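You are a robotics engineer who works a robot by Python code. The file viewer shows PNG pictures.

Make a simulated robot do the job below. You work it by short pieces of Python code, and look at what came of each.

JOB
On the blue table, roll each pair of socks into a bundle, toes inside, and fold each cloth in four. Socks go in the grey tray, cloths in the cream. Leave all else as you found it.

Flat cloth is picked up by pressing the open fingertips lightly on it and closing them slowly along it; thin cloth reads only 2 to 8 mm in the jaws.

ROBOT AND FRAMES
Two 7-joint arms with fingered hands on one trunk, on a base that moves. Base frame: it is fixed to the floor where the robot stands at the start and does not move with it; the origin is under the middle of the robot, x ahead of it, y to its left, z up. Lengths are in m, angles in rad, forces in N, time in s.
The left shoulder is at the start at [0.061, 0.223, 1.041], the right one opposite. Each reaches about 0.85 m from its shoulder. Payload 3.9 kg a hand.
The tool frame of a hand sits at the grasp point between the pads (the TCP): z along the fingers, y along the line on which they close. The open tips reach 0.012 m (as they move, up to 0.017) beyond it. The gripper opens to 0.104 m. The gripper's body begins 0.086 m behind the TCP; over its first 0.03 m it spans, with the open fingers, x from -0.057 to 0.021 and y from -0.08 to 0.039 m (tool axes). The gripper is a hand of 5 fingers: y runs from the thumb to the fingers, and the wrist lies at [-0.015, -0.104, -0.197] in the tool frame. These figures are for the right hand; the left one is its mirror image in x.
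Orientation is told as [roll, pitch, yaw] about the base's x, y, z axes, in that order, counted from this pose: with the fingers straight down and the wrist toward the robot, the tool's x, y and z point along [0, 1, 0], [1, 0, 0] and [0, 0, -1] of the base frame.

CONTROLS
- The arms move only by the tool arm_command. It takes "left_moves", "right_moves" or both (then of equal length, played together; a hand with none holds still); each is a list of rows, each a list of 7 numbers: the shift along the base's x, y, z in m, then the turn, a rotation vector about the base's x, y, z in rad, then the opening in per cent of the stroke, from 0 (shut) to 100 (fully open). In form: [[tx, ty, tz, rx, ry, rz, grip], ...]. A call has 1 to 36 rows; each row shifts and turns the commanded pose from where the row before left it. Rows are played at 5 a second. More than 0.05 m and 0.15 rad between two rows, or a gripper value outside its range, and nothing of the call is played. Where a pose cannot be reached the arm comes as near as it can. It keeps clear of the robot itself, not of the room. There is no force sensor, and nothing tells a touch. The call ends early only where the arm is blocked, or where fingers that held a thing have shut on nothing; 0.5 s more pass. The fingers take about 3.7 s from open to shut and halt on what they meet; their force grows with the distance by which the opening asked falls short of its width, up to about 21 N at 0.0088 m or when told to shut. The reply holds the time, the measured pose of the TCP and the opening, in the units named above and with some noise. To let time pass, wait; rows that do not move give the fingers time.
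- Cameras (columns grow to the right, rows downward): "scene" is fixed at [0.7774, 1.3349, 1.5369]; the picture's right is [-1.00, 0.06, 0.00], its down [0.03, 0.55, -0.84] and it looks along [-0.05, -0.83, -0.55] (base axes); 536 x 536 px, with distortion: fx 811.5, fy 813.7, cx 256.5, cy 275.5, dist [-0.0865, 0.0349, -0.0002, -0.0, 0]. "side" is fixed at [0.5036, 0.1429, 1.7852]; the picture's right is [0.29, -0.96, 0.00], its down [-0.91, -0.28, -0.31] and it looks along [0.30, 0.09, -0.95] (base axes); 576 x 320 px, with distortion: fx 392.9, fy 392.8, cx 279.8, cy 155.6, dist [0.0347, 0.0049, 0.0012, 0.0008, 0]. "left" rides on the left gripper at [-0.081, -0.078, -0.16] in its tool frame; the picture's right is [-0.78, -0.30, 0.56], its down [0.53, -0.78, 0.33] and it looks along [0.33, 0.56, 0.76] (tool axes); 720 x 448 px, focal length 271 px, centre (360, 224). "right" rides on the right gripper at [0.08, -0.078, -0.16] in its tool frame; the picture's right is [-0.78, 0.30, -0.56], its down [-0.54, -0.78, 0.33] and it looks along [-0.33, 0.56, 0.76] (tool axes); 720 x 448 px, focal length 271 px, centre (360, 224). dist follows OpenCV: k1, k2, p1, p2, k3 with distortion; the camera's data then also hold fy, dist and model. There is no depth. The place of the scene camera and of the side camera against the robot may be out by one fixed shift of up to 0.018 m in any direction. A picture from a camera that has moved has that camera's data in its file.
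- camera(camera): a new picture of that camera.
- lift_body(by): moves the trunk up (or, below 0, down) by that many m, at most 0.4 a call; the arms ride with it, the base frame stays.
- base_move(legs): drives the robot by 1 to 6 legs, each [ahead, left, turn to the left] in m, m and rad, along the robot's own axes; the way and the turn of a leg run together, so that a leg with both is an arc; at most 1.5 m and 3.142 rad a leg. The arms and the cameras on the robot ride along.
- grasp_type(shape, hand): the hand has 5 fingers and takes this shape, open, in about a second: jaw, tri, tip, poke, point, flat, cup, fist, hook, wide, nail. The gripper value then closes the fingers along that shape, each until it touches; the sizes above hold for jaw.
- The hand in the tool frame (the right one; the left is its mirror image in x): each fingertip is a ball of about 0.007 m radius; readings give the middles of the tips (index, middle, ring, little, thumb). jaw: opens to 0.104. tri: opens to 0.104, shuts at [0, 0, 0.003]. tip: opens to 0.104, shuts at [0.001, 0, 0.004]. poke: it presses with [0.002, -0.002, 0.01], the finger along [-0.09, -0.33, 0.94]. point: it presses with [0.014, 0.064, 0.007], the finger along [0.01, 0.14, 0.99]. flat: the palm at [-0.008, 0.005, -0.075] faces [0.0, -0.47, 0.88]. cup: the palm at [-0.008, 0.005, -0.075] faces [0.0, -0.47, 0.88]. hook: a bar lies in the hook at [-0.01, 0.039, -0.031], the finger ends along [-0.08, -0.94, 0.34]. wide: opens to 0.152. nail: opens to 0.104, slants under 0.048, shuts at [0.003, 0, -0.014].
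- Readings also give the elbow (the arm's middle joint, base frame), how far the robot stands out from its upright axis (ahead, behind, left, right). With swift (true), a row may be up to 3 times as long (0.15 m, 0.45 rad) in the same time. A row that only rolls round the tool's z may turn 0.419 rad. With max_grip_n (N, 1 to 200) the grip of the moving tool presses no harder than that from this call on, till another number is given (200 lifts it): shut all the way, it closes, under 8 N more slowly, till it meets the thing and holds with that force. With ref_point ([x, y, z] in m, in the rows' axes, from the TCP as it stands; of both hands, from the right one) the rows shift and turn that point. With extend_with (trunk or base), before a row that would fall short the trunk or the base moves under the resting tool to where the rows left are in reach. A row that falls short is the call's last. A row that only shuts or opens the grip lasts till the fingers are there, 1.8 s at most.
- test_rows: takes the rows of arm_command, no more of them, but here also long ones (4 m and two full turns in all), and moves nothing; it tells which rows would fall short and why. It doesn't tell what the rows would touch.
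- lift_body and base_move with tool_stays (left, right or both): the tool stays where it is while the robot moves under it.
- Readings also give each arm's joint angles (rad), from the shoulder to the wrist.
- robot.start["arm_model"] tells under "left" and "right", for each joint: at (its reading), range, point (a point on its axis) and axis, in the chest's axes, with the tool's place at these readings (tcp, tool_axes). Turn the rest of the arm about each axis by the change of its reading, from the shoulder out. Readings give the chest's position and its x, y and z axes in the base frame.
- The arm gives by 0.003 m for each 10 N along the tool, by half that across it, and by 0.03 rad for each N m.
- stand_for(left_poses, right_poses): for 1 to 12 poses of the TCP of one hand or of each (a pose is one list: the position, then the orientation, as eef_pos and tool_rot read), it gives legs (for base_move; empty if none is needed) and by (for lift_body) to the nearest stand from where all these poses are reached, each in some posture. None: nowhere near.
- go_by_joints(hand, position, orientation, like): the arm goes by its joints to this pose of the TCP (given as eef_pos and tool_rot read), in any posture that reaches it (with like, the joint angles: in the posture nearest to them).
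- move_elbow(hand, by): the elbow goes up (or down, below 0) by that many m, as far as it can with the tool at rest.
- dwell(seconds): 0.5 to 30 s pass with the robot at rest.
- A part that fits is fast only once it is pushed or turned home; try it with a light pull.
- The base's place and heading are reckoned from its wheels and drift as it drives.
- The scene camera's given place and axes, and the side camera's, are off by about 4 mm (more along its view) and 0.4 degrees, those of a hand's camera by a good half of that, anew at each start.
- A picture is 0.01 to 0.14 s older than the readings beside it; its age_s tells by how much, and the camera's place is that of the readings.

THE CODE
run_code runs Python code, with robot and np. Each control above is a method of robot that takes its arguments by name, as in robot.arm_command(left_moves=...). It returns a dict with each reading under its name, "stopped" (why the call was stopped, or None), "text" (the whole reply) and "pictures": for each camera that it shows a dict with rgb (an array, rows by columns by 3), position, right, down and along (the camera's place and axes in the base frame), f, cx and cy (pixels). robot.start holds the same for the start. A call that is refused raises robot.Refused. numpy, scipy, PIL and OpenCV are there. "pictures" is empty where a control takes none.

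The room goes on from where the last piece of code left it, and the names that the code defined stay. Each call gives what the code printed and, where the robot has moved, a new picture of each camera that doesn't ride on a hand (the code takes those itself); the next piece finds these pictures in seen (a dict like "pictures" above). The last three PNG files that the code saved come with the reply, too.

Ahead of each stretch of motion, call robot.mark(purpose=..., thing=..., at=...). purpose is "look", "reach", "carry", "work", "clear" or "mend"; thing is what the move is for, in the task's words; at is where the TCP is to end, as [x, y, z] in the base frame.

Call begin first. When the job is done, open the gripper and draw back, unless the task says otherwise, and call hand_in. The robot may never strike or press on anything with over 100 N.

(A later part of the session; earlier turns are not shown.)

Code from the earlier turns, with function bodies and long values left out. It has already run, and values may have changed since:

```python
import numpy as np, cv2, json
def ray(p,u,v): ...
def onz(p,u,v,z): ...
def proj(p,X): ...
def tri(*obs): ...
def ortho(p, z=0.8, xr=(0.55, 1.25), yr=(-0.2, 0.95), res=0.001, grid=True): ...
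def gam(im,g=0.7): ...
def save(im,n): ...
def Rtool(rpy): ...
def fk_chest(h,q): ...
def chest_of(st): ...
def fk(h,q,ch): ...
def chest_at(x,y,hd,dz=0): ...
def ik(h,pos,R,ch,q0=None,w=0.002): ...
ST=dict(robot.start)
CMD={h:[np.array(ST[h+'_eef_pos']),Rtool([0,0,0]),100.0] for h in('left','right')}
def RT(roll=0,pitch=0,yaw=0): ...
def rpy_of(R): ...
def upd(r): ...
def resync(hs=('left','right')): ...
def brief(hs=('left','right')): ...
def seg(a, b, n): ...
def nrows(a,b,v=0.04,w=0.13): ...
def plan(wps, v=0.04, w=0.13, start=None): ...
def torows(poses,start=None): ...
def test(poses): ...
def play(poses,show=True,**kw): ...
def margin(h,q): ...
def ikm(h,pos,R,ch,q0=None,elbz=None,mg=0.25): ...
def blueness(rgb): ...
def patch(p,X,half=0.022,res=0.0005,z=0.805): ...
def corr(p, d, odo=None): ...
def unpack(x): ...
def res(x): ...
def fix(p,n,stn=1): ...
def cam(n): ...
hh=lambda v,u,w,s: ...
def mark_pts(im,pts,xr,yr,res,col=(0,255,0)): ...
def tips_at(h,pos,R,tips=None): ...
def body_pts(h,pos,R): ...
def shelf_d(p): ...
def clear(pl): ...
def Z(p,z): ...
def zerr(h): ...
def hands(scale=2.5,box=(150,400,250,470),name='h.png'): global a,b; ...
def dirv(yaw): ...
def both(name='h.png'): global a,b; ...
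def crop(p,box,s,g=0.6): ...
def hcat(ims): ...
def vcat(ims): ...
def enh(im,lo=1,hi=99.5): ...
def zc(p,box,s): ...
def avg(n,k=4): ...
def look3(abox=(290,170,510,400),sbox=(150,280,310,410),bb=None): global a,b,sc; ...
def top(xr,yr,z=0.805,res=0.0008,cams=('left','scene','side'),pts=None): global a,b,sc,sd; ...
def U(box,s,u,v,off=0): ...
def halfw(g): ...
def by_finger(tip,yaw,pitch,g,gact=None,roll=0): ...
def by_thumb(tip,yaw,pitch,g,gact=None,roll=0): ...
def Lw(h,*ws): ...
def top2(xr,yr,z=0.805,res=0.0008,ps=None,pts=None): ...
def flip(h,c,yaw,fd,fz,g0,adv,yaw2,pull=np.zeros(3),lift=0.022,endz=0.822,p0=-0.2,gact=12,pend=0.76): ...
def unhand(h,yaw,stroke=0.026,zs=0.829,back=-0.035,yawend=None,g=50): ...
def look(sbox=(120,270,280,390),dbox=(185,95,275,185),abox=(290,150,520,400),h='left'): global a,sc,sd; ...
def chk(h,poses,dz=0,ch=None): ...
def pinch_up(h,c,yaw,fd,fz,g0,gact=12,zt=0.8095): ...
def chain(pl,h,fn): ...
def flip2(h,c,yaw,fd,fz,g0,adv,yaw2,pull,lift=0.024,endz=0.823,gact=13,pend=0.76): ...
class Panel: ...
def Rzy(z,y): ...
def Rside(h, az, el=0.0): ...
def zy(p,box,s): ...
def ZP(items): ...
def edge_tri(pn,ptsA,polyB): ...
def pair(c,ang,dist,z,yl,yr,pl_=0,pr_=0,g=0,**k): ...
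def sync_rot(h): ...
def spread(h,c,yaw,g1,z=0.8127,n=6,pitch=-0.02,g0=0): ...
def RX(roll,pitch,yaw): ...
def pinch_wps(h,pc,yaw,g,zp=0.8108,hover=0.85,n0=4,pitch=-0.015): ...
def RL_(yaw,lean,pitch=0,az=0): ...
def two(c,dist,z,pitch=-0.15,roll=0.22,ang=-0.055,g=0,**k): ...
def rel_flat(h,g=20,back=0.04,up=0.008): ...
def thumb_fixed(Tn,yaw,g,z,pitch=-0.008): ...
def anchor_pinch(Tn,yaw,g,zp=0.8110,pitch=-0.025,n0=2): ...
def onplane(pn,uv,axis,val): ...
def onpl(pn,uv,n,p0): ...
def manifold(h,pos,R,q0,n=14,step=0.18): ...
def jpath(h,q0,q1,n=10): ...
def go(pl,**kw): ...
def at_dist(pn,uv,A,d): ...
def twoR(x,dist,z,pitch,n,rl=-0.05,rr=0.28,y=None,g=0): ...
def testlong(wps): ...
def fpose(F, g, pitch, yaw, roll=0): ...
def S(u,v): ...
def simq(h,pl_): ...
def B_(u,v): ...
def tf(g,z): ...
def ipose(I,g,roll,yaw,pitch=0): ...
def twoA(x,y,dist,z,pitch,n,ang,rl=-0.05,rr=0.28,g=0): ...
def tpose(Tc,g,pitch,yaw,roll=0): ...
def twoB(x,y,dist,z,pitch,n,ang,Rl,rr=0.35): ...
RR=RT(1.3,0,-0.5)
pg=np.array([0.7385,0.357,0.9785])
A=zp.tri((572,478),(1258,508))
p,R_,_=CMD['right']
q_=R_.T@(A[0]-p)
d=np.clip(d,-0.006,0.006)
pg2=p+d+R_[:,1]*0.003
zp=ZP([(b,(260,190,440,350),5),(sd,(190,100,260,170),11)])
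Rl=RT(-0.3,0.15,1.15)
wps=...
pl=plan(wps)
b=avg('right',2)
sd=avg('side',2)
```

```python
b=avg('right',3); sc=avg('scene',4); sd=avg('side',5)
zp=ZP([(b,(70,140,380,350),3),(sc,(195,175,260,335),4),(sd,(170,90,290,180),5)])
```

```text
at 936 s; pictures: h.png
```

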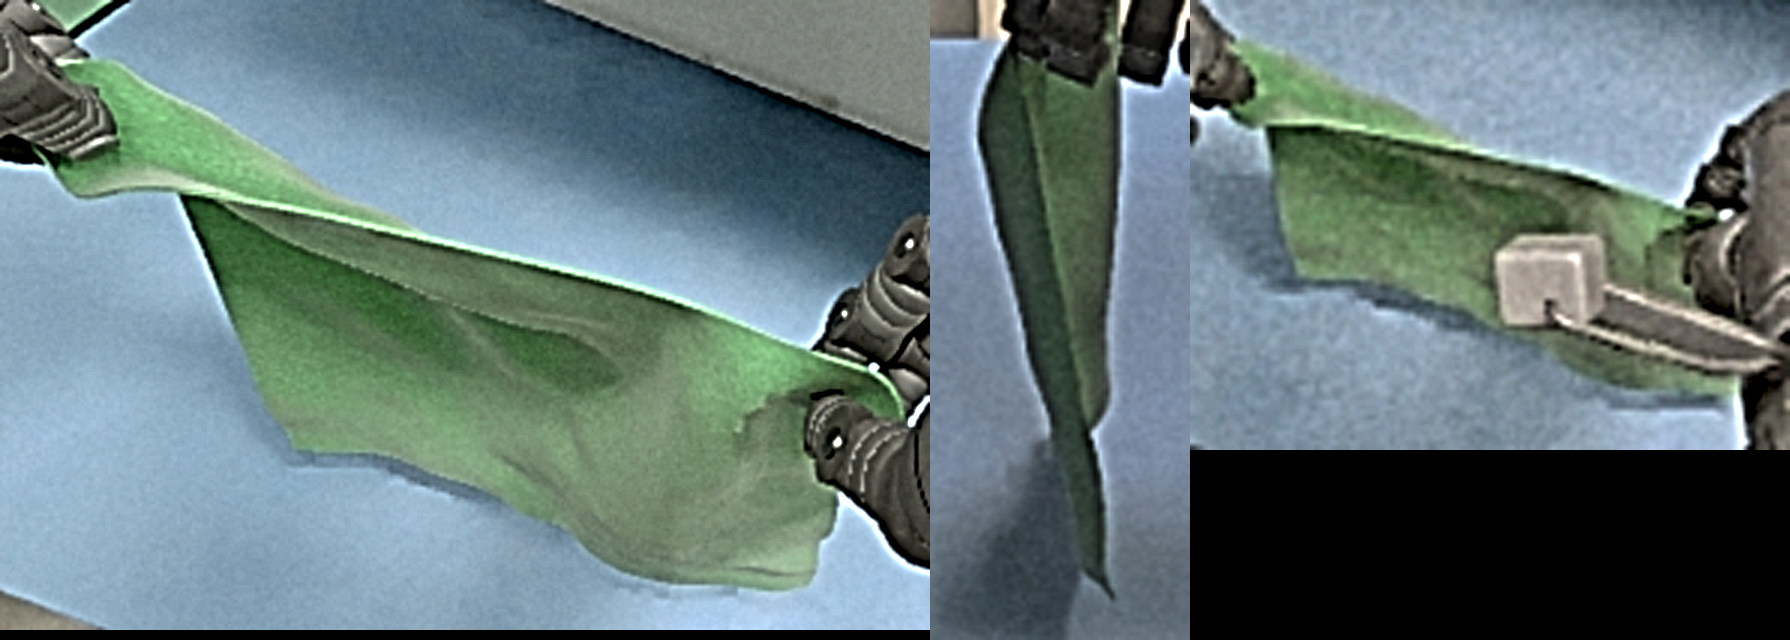

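```python
print('BL',zp.tri((298,450),(1113,598),(1298,275)),'BR',zp.tri((812,582),(1105,412)))
D=0.208; Rl=RT(-0.3,0.12,1.15); Rl2=RT(-0.42,0.05,1.05)
wps=[twoB(0.71,0.33,0.204,1.072,0.0,2,-0.055,Rl,0.4),twoB(0.688,0.33,D,1.055,0.05,3,-0.055,Rl,0.4),twoB(0.70,0.33,D,1.036,0.03,2,-0.055,Rl,0.38),twoB(0.725,0.33,D,1.014,0.0,1,-0.055,Rl,0.36),
     twoB(0.765,0.33,D,0.975,-0.08,2,-0.055,Rl,0.34),twoB(0.812,0.33,D,0.932,-0.16,2,-0.055,Rl2,0.32),twoB(0.85,0.33,D,0.899,-0.23,2,-0.055,Rl2,0.3),twoB(0.876,0.33,D,0.884,-0.27,2,-0.055,Rl2,0.3)]
pl=plan(wps); clear(pl); ch=chest_of(ST); print(np.array(simq('left',pl['left']))[::3])
print(robot.test_rows(**torows(pl))['text'][:200])
```

```text
BL (array([0.7436, 0.4434, 0.8717]), [0.001, 0.0009, 0.0005]) BR (array([0.7564, 0.207 , 0.7987]), [0.0176, 0.0176])
left rows 16 shelf clearance 0.032 at 15 body over table 0.093
right rows 16 shelf clearance 0.090 at 0 body over table 0.102
[[ 1.83  0.54 -1.78  2.05  1.28 -1.76  2.78]
 [ 1.79  0.54 -1.78  2.17  1.25 -1.81  2.9 ]
 [ 1.7   0.55 -1.77  2.16  1.16 -1.82  2.89]
 [ 1.52  0.52 -1.77  1.9   0.97 -1.7   2.72]
 [ 1.43  0.47 -1.88  1.68  0.71 -1.47  2.67]
 [ 1.38  0.39 -1.89  1.43  0.7  -1.33  2.59]]
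every row is in reach
left fingertips at the last pose, as now bent (base frame): [[0.894, 0.439, 0.884], [0.878, 0.444, 0.877], [0.862, 0.449, 0.874], [0.847, 0.46, 0.879], [0.882, 0.431, 0.884]]
rig
at 936 s; pictures: scene, side
```

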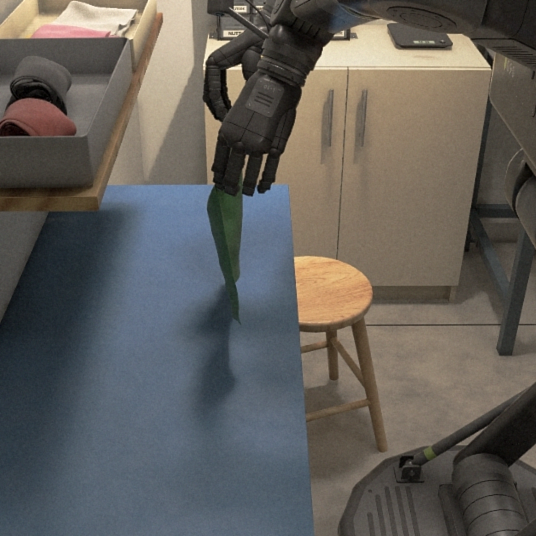

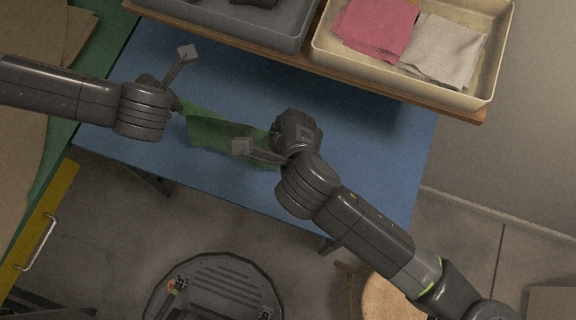

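```python
for w in wps:
    p,R_,g_=w['left']; w['left']=(p+np.array([0,0,-0.012]),R_,g_)
pl=plan(wps); clear(pl)
robot.mark(purpose='work',thing='green cloth',at=[0.876,0.33,0.884])
r=go(pl)
b=avg('right',3); sc=avg('scene',4); a=avg('left',3); sd=avg('side',4)
top2((0.62,0.92),(0.16,0.50),z=0.803,ps=(sd,sc),res=0.0006)
both()
```

```text
left rows 16 shelf clearance 0.042 at 15 body over table 0.081
right rows 16 shelf clearance 0.090 at 0 body over table 0.102
l [0.8831, 0.4347, 0.8733] [-0.421, 0.049, 1.051] w 0.0 err mm [1.4 0.9 1.3] er [ 0.    -0.001  0.001] q [1.405, 0.372, -1.962, 1.422, 0.724, -1.29, 2.639] elb [0.624, 0.637, 1.192]
r [0.871, 0.2272, 0.8828] [0.302, -0.272, -0.051] w 0.0019 err mm [ 0.7  1.  -1.2] er [ 0.002 -0.002  0.005] q [0.976, 0.562, -1.395, 1.545, 0.223, -0.77, 1.478] elb [0.524, -0.065, 1.092]
t 940.5 stopped None chest [0.2654, 0.3278, 1.251]
at 941 s; pictures: scene, side, o.png, h.png
```

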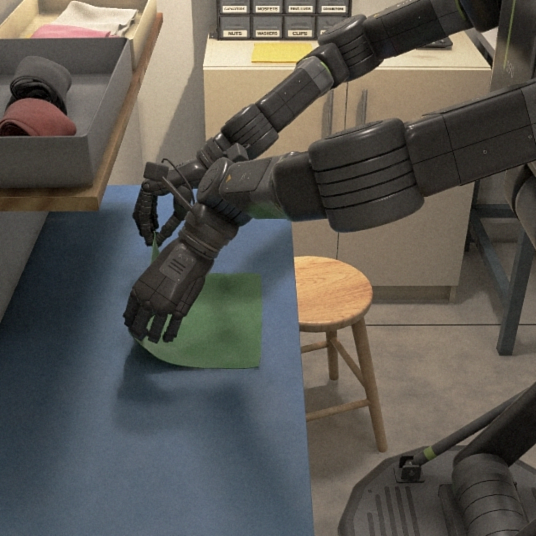

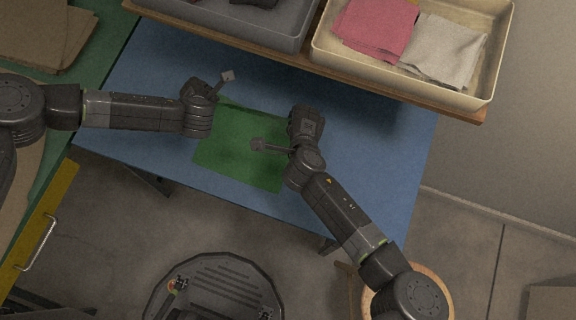

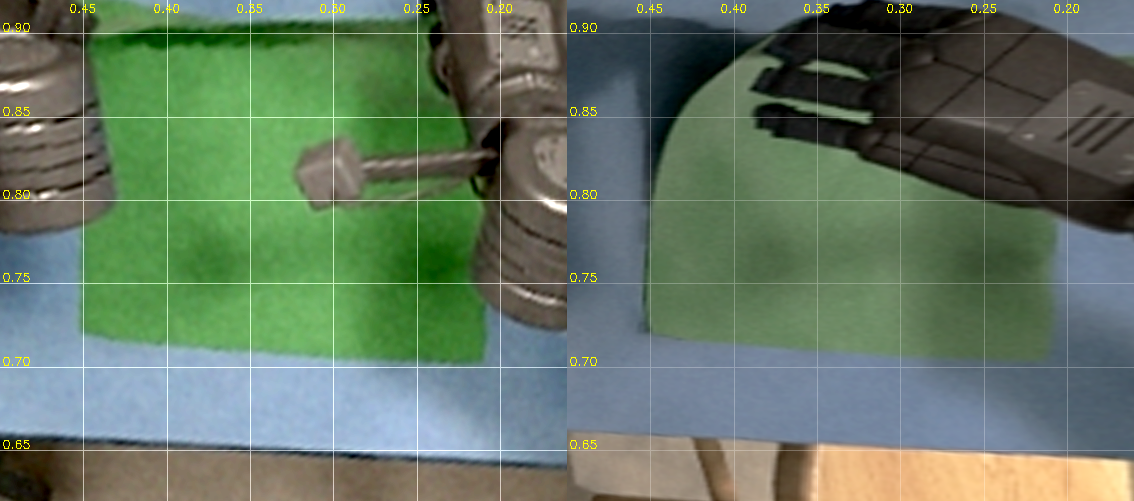

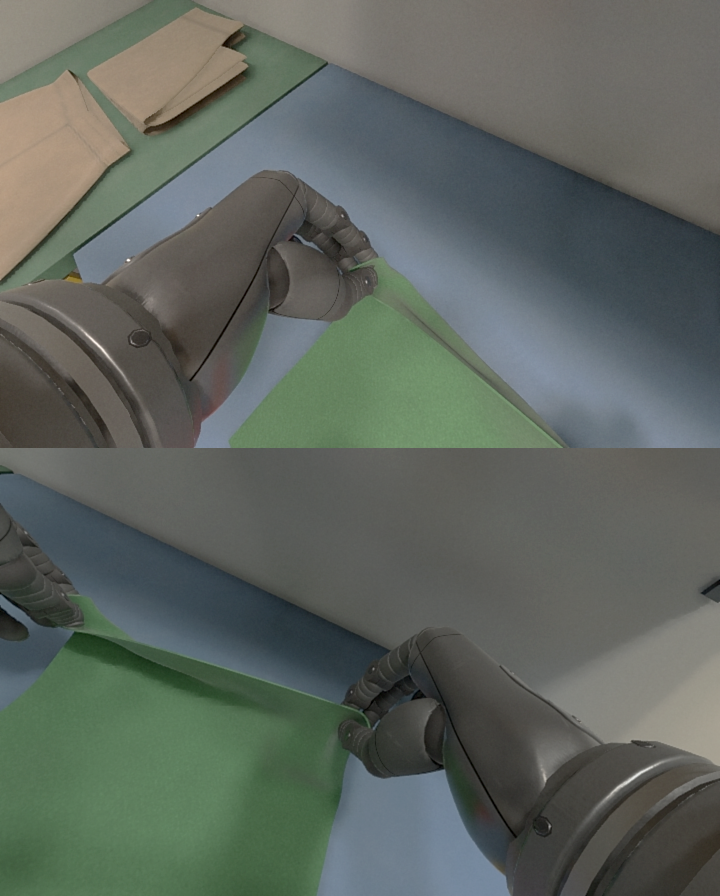

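```python
ym=0.3295; an=-0.06; D=0.207; Rl=RT(-0.3,0.05,1.15)
wps=[twoB(0.84,0.33,D,0.893,-0.3,2,an,Rl2,0.28),twoB(0.795,0.33,D,0.892,-0.38,2,an,Rl,0.28),twoB(0.759,0.33,D,0.868,-0.47,2,an,Rl,0.28),twoB(0.738,ym,D,0.838,-0.55,2,an,Rl,0.28),twoB(0.730,ym,D,0.824,-0.58,2,-0.05,RT(-0.25,0.05,1.15),0.28)]
pl=plan(wps); clear(pl)
robot.mark(purpose='work',thing='green cloth',at=[0.73,ym,0.824])
r=go(pl)
b=avg('right',3); sc=avg('scene',3); a=avg('left',3); sd=avg('side',4)
top2((0.66,0.90),(0.17,0.49),z=0.808,ps=(a,sc,sd),res=0.0006)
both()
```

```text
left rows 10 shelf clearance 0.043 at 0 body over table 0.039
right rows 10 shelf clearance 0.123 at 0 body over table 0.041
l [0.736, 0.4339, 0.826] [-0.25, 0.047, 1.147] w 0.0 err mm [0.8 1.  2. ] er [ 0.003 -0.001 -0.003] q [1.274, 0.396, -1.963, 1.745, 0.733, -1.62, 2.862] elb [0.611, 0.645, 1.152]
r [0.7261, 0.2268, 0.8233] [0.283, -0.579, -0.044] w 0.0019 err mm [ 1.3  0.7 -0.7] er [0.003 0.001 0.008] q [0.524, 0.689, -1.435, 1.845, -0.747, -0.953, 1.948] elb [0.417, -0.096, 1.0221]
t 943.8 stopped None chest [0.264, 0.3277, 1.2504]
at 944 s; pictures: scene, side, o.png, h.png
```

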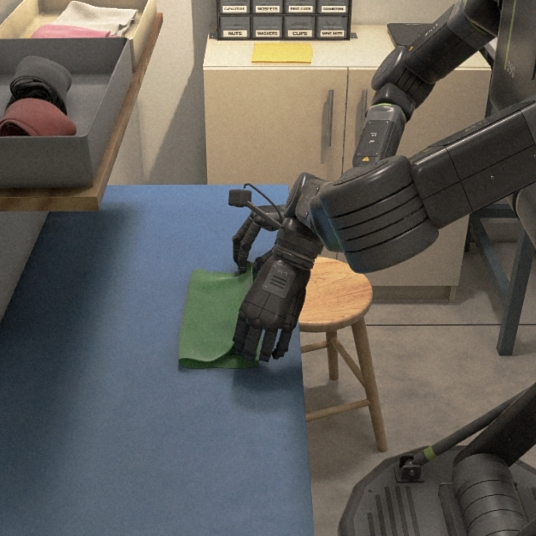

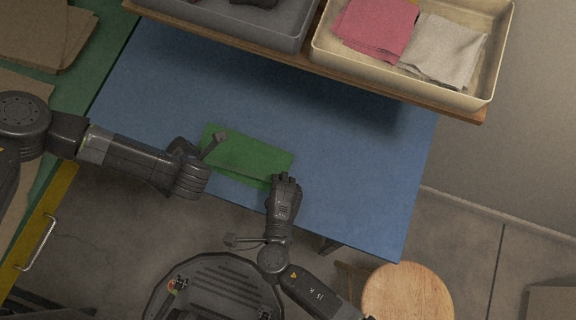

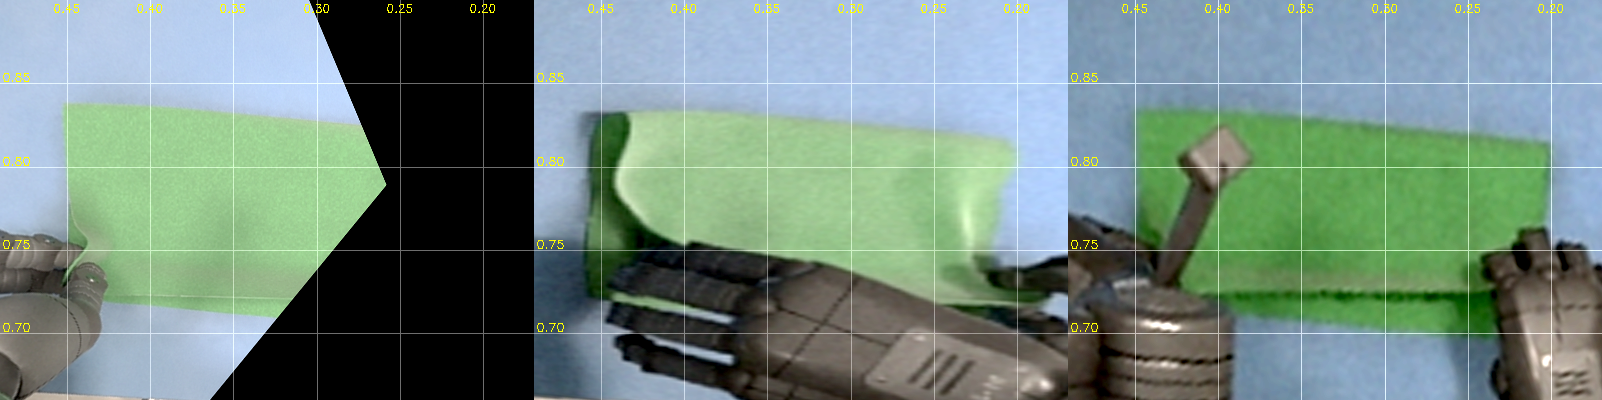

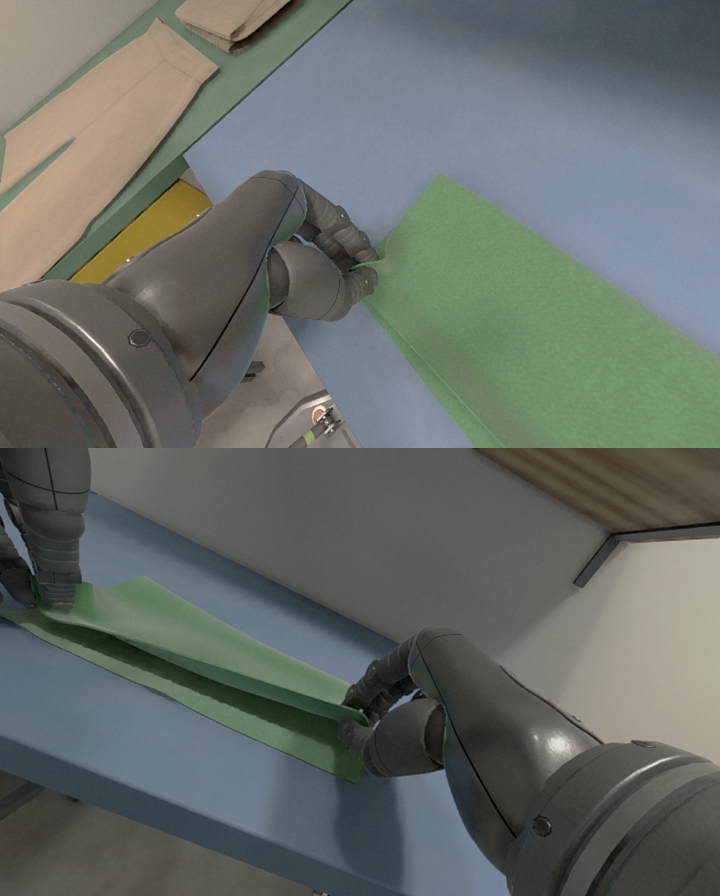

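```python
brief()
import inspect
a,b,sc,sd=[cam(n) for n in ('left','right','scene','side')]
top2((0.62,0.92),(0.12,0.55),z=0.806,res=0.0007,ps=(a,b,sd))
```

```text
l [0.736, 0.4339, 0.826] [-0.25, 0.047, 1.147] w 0.0 err mm [0.8 1.  2. ] er [ 0.003 -0.001 -0.003] q [1.274, 0.396, -1.963, 1.745, 0.733, -1.62, 2.862] elb [0.611, 0.645, 1.152]
r [0.7261, 0.2268, 0.8233] [0.283, -0.579, -0.044] w 0.0019 err mm [ 1.3  0.7 -0.7] er [0.003 0.001 0.008] q [0.524, 0.689, -1.435, 1.845, -0.747, -0.953, 1.948] elb [0.417, -0.096, 1.0221]
t 943.8 stopped None chest [0.264, 0.3277, 1.2504]
at 944 s; pictures: o.png
```

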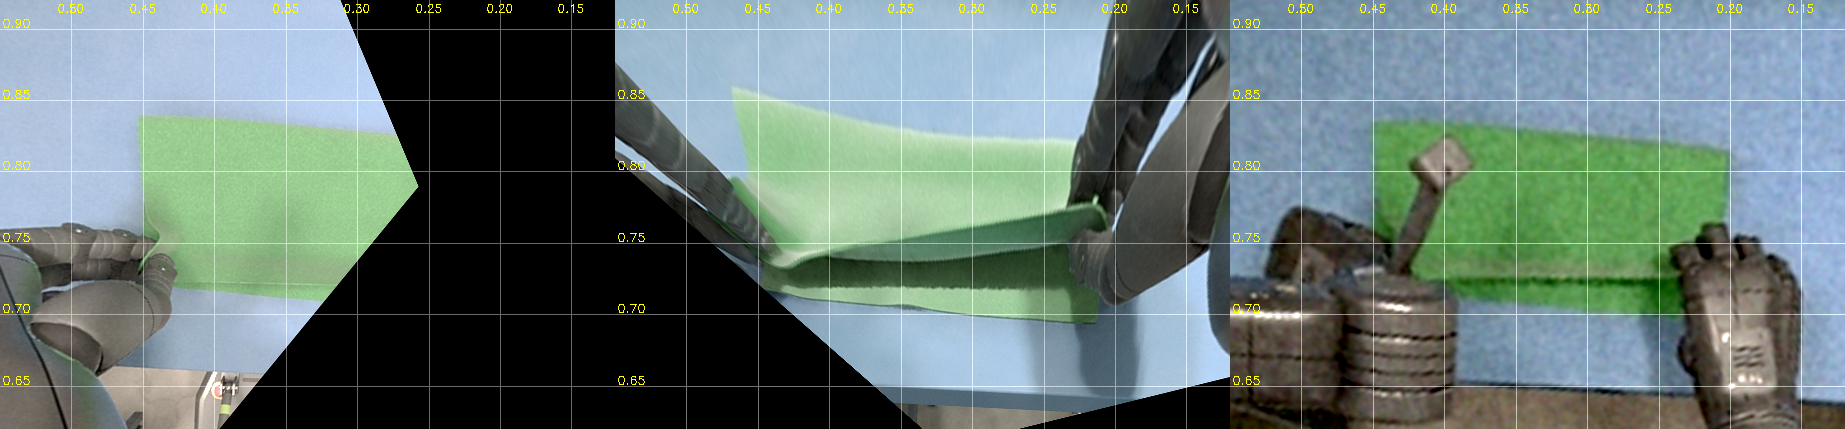

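```python
both()
```

```text
at 944 s; pictures: h.png
```

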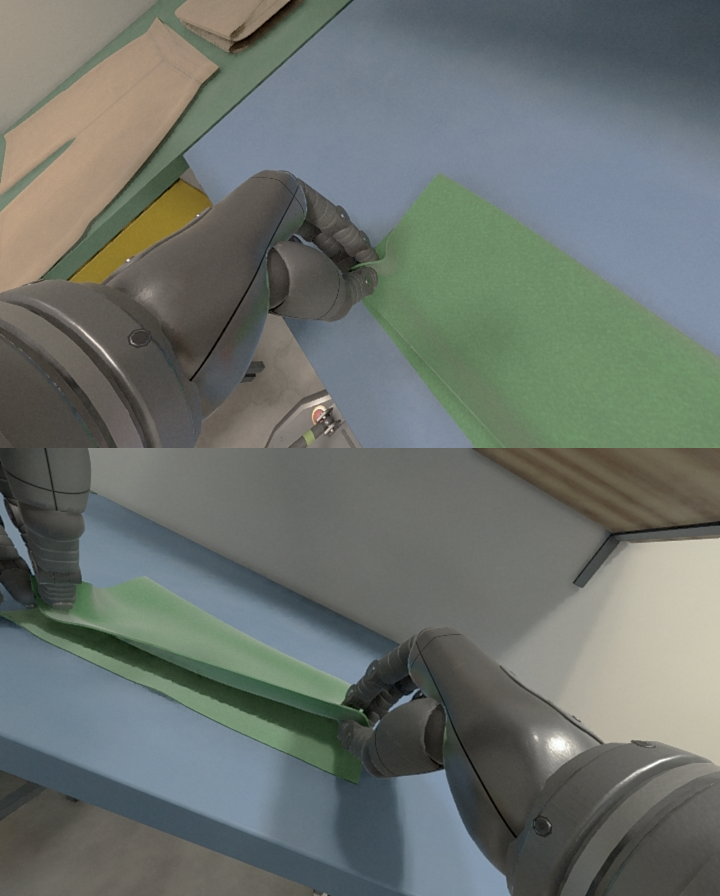

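```python
robot.mark(purpose='work',thing='green cloth',at=[0.714,0.226,0.822])
pr,Rr,_=CMD['right']
pl=plan([dict(right=(pr+[-0.011,-0.001,-0.001],Rr,0),n=3)])
go(pl)
robot.mark(purpose='clear',thing='green cloth',at=[0.67,0.226,0.83])
pL,RL,_=CMD['left']
pL1=pL+RL[:,1]*(halfw(20)-halfw(0))
rr=rel_flat('right')
pl=plan([dict(left=(pL1,RL,20),right=rr[0],n=5),dict(left=(pL1+[0,0.003,0.025],RL,20),right=rr[1],n=3)])
go(pl); brief(); both()
```

```text
r [0.7148, 0.2262, 0.8225] [0.283, -0.579, -0.044] w 0.0019 err mm [ 1.   1.1 -0.5] er [0.003 0.001 0.008] q [0.501, 0.7, -1.436, 1.869, -0.768, -0.969, 1.95] elb [0.411, -0.098, 1.021]
t 944.6 stopped None chest [0.2639, 0.3277, 1.2504]
l [0.7401, 0.4462, 0.8494] [-0.25, 0.047, 1.147] w 0.0205 err mm [0.7 0.9 0.9] er [ 0.003 -0.001 -0.003] q [1.314, 0.449, -1.937, 1.805, 0.756, -1.642, 2.833] elb [0.61, 0.661, 1.166]
r [0.6789, 0.2274, 0.8365] [0.283, -0.579, -0.044] w 0.0181 err mm [ 1.4  0.5 -0.1] er [0.003 0.001 0.008] q [0.459, 0.745, -1.463, 1.995, -0.794, -1.052, 1.918] elb [0.396, -0.109, 1.023]
t 946.9 stopped None chest [0.2638, 0.3278, 1.2502]
l [0.7401, 0.4462, 0.8494] [-0.25, 0.047, 1.147] w 0.0205 err mm [0.7 0.9 0.9] er [ 0.003 -0.001 -0.003] q [1.314, 0.449, -1.937, 1.805, 0.756, -1.642, 2.833] elb [0.61, 0.661, 1.166]
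r [0.6789, 0.2274, 0.8365] [0.283, -0.579, -0.044] w 0.0181 err mm [ 1.4  0.5 -0.1] er [0.003 0.001 0.008] q [0.459, 0.745, -1.463, 1.995, -0.794, -1.052, 1.918] elb [0.396, -0.109, 1.023]
t 946.9 stopped None chest [0.2638, 0.3278, 1.2502]
at 947 s; pictures: scene, side, h.png
```

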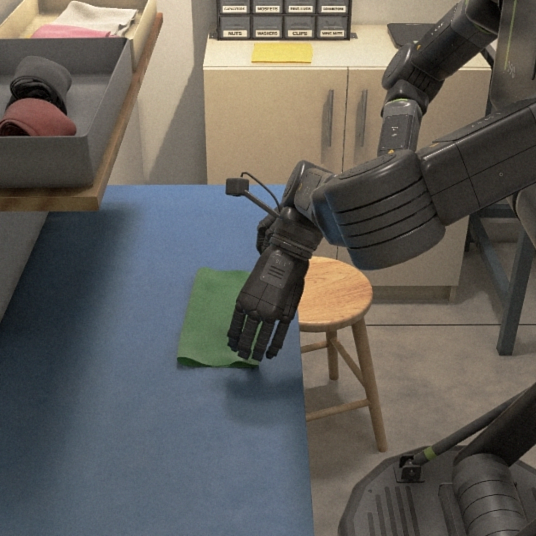

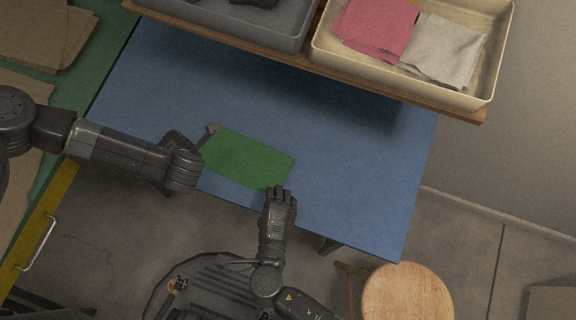

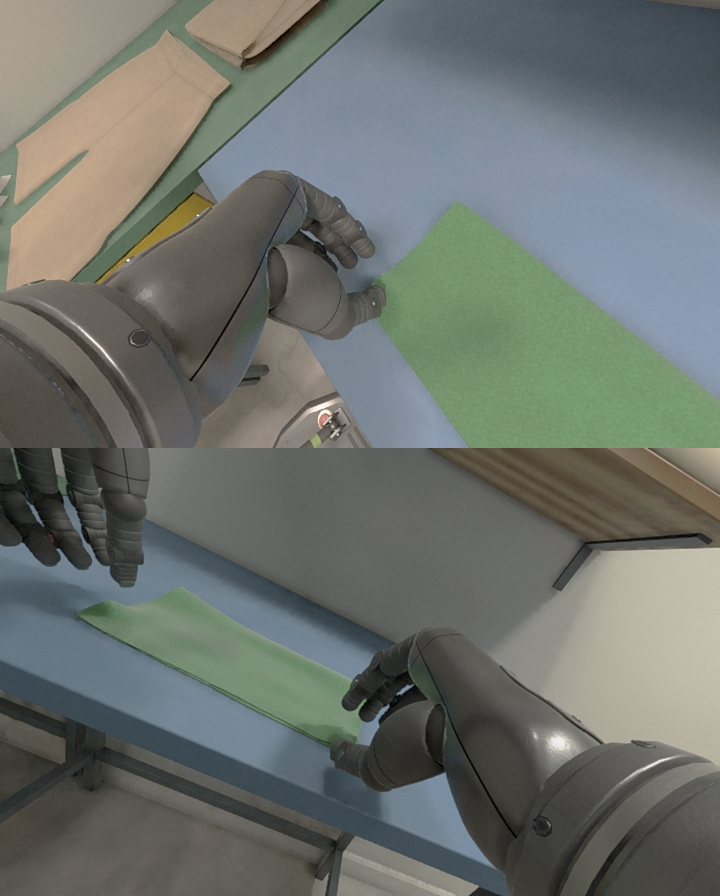

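```python
wps=[dict(left=((0.755,0.49,0.90),RT(-0.35,0.0,0.85),22),right=((0.685,0.22,0.90),RT(0.2,-0.5,0.25),28),n=4),
     dict(left=((0.80,0.60,0.93),RT(-0.75,-0.2,0.2),25),right=((0.745,0.25,0.93),RT(0.05,-0.4,0.95),40),n=7)]
pl=plan(wps)
print(len(pl['left']),robot.test_rows(**torows(pl))['text'])
print(clear(pl))
ch=chest_of(ST)
print(simq('left',pl['left'][::2]+[pl['left'][-1]]))
```

```text
11 every row is in reach
left fingertips at the last pose, as now bent (base frame): [[0.818, 0.597, 0.936], [0.819, 0.61, 0.925], [0.818, 0.625, 0.916], [0.816, 0.645, 0.915], [0.784, 0.596, 0.926]]
right fingertips at the last pose, as now bent (base frame): [[0.751, 0.269, 0.932], [0.765, 0.259, 0.932], [0.779, 0.249, 0.935], [0.79, 0.238, 0.946], [0.737, 0.239, 0.919]]
left rows 11 shelf clearance 0.136 at 0 body over table 0.076
right rows 11 shelf clearance 0.137 at 10 body over table 0.071
None
[array([ 1.3 ,  0.52, -1.9 ,  1.87,  0.67, -1.63,  2.75]), array([ 1.37,  0.66, -1.94,  1.99,  0.57, -1.54,  2.65]), array([ 1.41,  0.83, -1.99,  2.07,  0.41, -1.33,  2.54]), array([ 1.42,  1.04, -2.03,  2.07,  0.18, -0.99,  2.46]), array([ 1.38,  1.2 , -2.01,  1.97, -0.05, -0.58,  2.47]), array([ 0.98,  1.29, -1.55,  1.78, -0.45, -0.14,  2.64]), array([ 0.98,  1.29, -1.55,  1.78, -0.45, -0.14,  2.64])]
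at 947 s; pictures: scene, side
```

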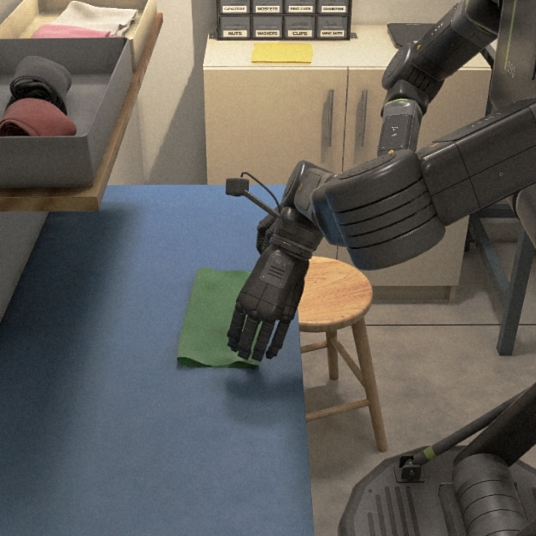

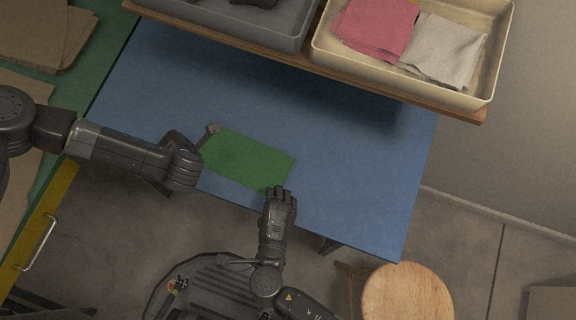

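```python
wps=[dict(left=((0.755,0.49,0.90),RT(-0.35,0.0,0.85),22),right=((0.685,0.22,0.90),RT(0.2,-0.5,0.25),28),n=4),
     dict(left=((0.79,0.61,0.93),RT(-0.62,-0.12,0.42),25),right=((0.745,0.25,0.93),RT(0.05,-0.4,0.95),40),n=6)]
pl=plan(wps)
robot.mark(purpose='reach',thing='green cloth',at=[0.745,0.25,0.93])
go(pl)
a,b,sc,sd=[avg(n,3) for n in ('left','right','scene','side')]
top2((0.65,0.90),(0.15,0.52),z=0.806,res=0.0006,ps=(a,b,sd))
save(gam(np.vstack([a['rgb'],b['rgb']])),'h.png')
```

```text
l [0.7911, 0.6118, 0.9309] [-0.618, -0.122, 0.419] w 0.0259 err mm [1.1 1.8 0.9] er [ 0.003 -0.001 -0.001] q [1.457, 1.279, -2.056, 1.965, 0.024, -0.541, 2.386] elb [0.437, 0.852, 1.228]
r [0.7454, 0.2517, 0.929] [0.054, -0.394, 0.951] w 0.0397 err mm [ 0.4  1.7 -1. ] er [-0.003  0.006  0.003] q [1.482, 0.787, -2.046, 1.84, 0.209, -0.073, 1.227] elb [0.524, -0.127, 1.219]
t 950.0 stopped None chest [0.2641, 0.3293, 1.2501]
at 950 s; pictures: scene, side, o.png, h.png
```

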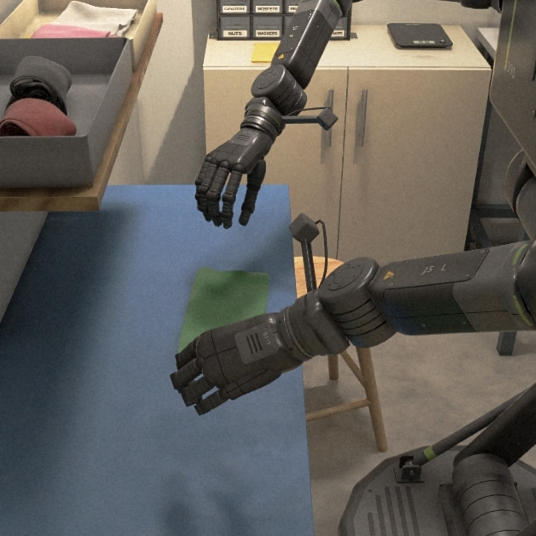

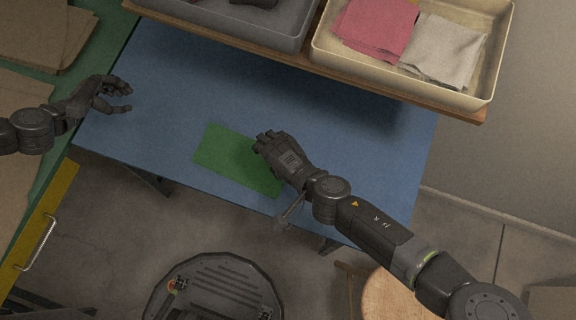

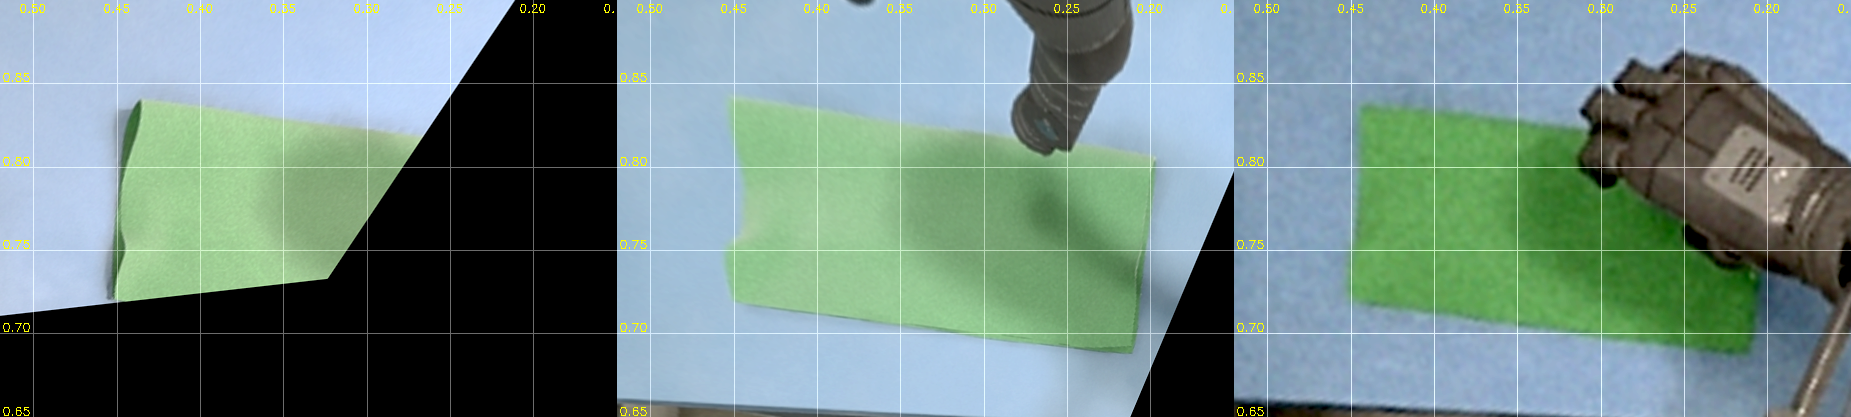

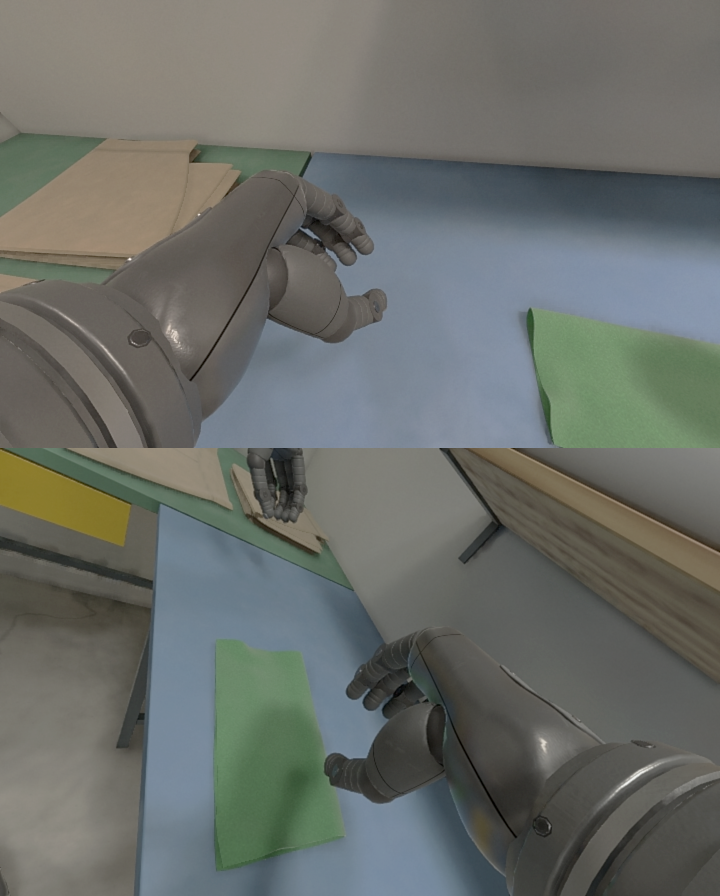

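```python
c=np.array([0.754,0.3265]); yw=1.46
Rg=RT(0,0,yw)
wps=Lw('right',(((0.752,c[1]-0.015,0.875),RT(0,-0.13,1.38),46),5),(((c[0],c[1],0.835),Rg,46),2),(((c[0],c[1],0.818),Rg,46),1),(((c[0],c[1],0.8098),Rg,46),2),(((c[0],c[1],0.8098),Rg,46),1))
pl=plan(wps); clear(pl); print(robot.test_rows(**torows(pl))['text'])
ch=chest_of(ST); print(simq('right',pl['right']))
```

```text
right rows 11 shelf clearance 0.084 at 4 body over table 0.031
every row is in reach
right fingertips at the last pose, as now bent (base frame): [[0.752, 0.356, 0.805], [0.769, 0.354, 0.805], [0.786, 0.352, 0.809], [0.801, 0.353, 0.821], [0.752, 0.299, 0.806]]
[array([ 1.56,  0.69, -2.15,  1.77,  0.22, -0.01,  1.24]), array([ 1.61,  0.59, -2.24,  1.7 ,  0.23,  0.06,  1.26]), array([ 1.65,  0.48, -2.32,  1.63,  0.21,  0.13,  1.31]), array([ 1.65,  0.4 , -2.33,  1.55, -0.06,  0.2 ,  1.57]), array([ 1.63,  0.32, -2.32,  1.46, -0.23,  0.28,  1.71]), array([ 1.59,  0.26, -2.32,  1.38, -0.38,  0.33,  1.84]), array([ 1.55,  0.19, -2.32,  1.29, -0.5 ,  0.38,  1.93]), array([ 1.5 ,  0.18, -2.31,  1.25, -0.5 ,  0.38,  1.91]), array([ 1.49,  0.18, -2.31,  1.24, -0.5 ,  0.38,  1.9 ]), array([ 1.48,  0.18, -2.3 ,  1.23, -0.5 ,  0.38,  1.9 ]), array([ 1.48,  0.18, -2.3 ,  1.23, -0.5 ,  0.38,  1.9 ])]
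at 950 s; pictures: scene, side
```

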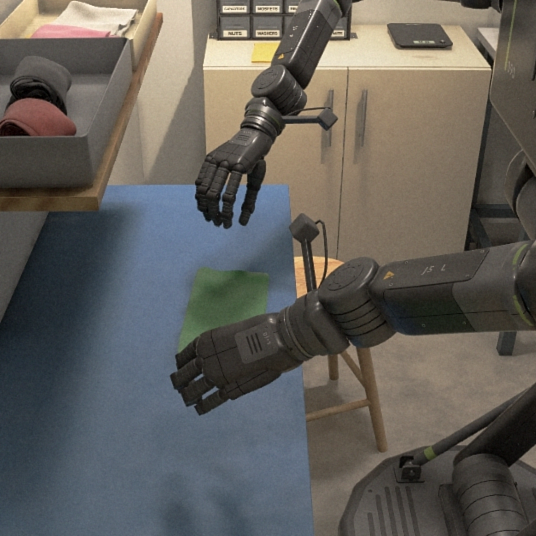

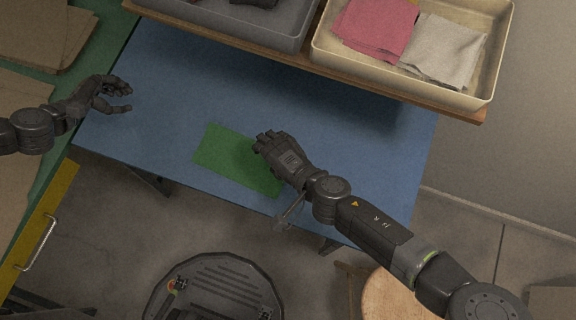

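```python
robot.mark(purpose='reach',thing='green cloth',at=[0.754,0.3265,0.8098])
r_=go(pl)
if r_ is not None or True:
    e=np.linalg.norm(np.array(CMD['right'][0])-[c[0],c[1],0.8098])
    b0=cam('right')
    if e<1e-3 and ST['stopped'] is None:
        robot.mark(purpose='work',thing='green cloth',at=[0.754,0.3265,0.845])
        go(plan(Lw('right',(((c[0],c[1],0.8098),Rg,0),13),(((c[0],c[1],0.8098),Rg,0),2),(((c[0],c[1],0.845),Rg,0),3))))
a,b=cam('left'),cam('right')
save(gam(np.vstack([np.hstack([b0['rgb'],b['rgb']]),np.hstack([a['rgb'],a['rgb']*0])])),'h.png')
```

```text
r [0.7551, 0.3289, 0.8131] [0.005, 0.0, 1.463] w 0.047 err mm [1.1 2.4 3.3] er [0.001 0.005 0.003] q [1.562, 0.103, -2.464, 1.232, -0.082, 0.358, 1.609] elb [0.618, 0.067, 1.23]
t 952.4 stopped None chest [0.2636, 0.3304, 1.2493]
r [0.7546, 0.3277, 0.8438] [0.007, 0.002, 1.463] w 0.0154 err mm [ 0.6  1.2 -1.2] er [-0.001  0.007  0.003] q [1.635, 0.131, -2.45, 1.312, -0.147, 0.358, 1.698] elb [0.617, 0.058, 1.256]
t 956.9 stopped None chest [0.2646, 0.3304, 1.2509]
at 957 s; pictures: scene, side, h.png
```

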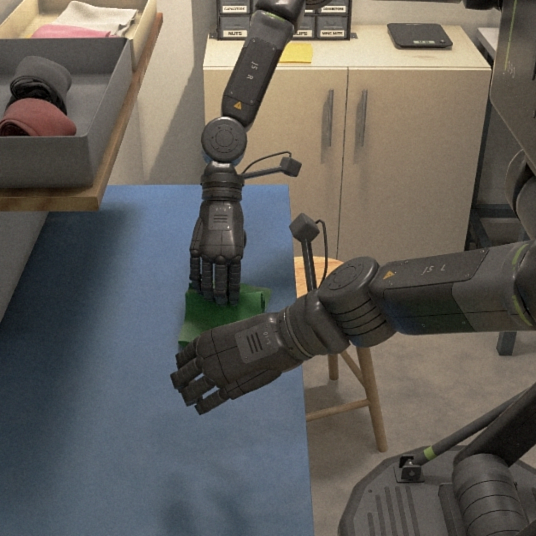

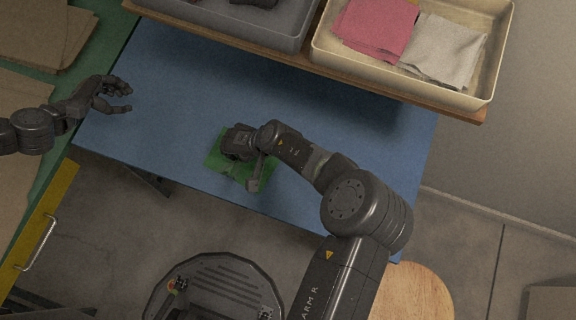

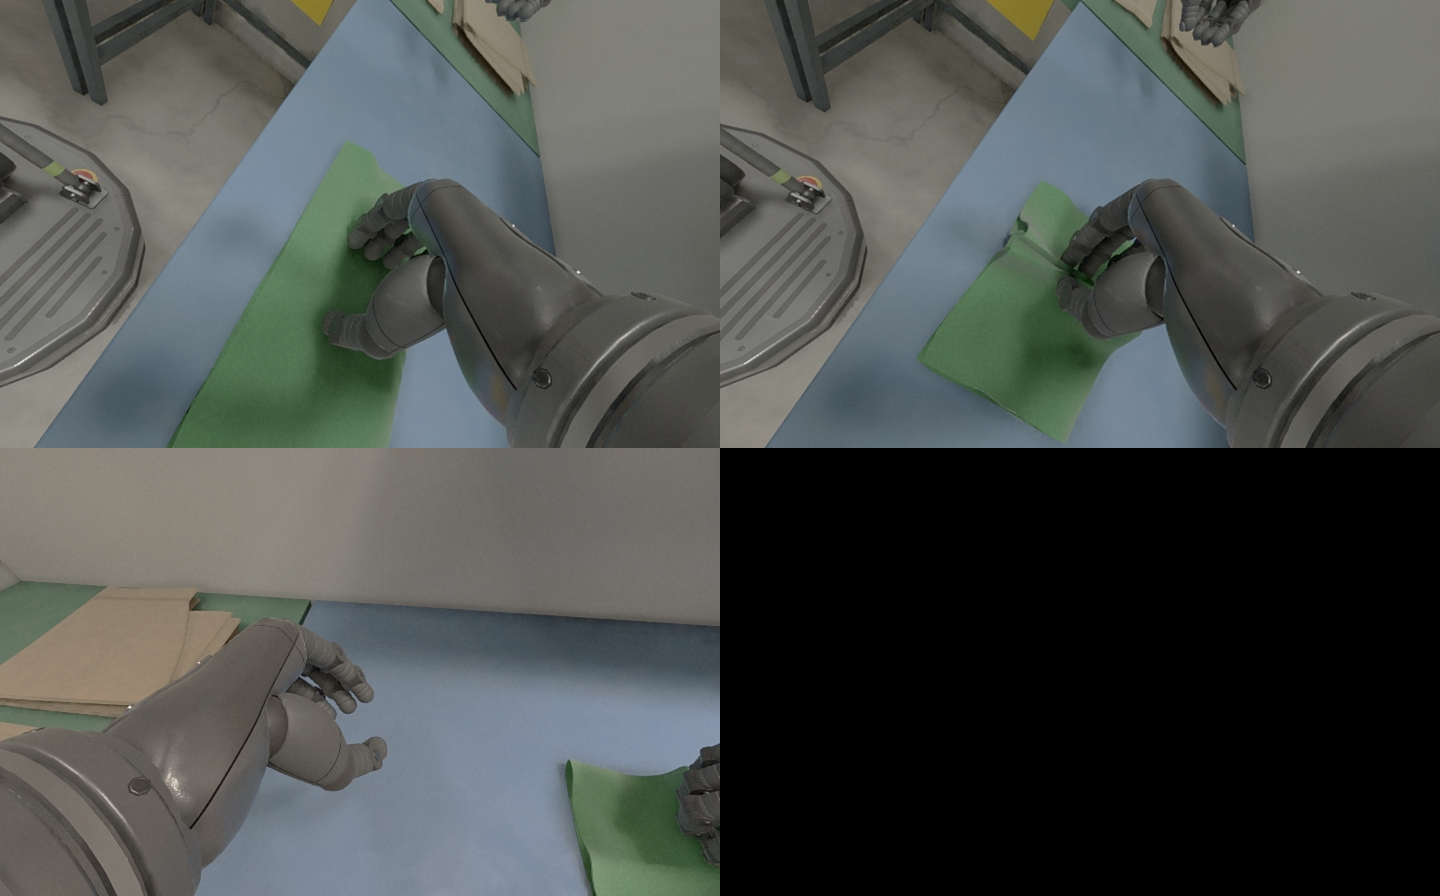

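```python
b=avg('right',4); sc=avg('scene',4); sd=avg('side',4)
zp=ZP([(b,(250,180,410,340),5),(sc,(170,260,290,350),6),(sd,(190,110,290,200),6)])
```

```text
at 957 s; pictures: none, as the robot has not moved
```

View /tmp/h.png

```text
The path /tmp/h.png does not exist. Please provide a valid path.
```

```python
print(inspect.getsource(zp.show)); zp.show()
```

```text
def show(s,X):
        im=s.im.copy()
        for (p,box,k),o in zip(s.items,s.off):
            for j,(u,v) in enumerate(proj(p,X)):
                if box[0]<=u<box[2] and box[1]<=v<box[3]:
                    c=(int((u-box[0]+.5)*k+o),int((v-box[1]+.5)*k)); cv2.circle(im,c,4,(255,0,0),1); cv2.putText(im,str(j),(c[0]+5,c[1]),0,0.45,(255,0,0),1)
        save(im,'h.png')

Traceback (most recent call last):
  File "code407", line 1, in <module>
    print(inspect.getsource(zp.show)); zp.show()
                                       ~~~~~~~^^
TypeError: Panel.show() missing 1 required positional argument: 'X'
at 957 s; pictures: none, as the robot has not moved
```

```python
save(zp.im,'h2.png')
```

```text
at 957 s; pictures: none, as the robot has not moved
```

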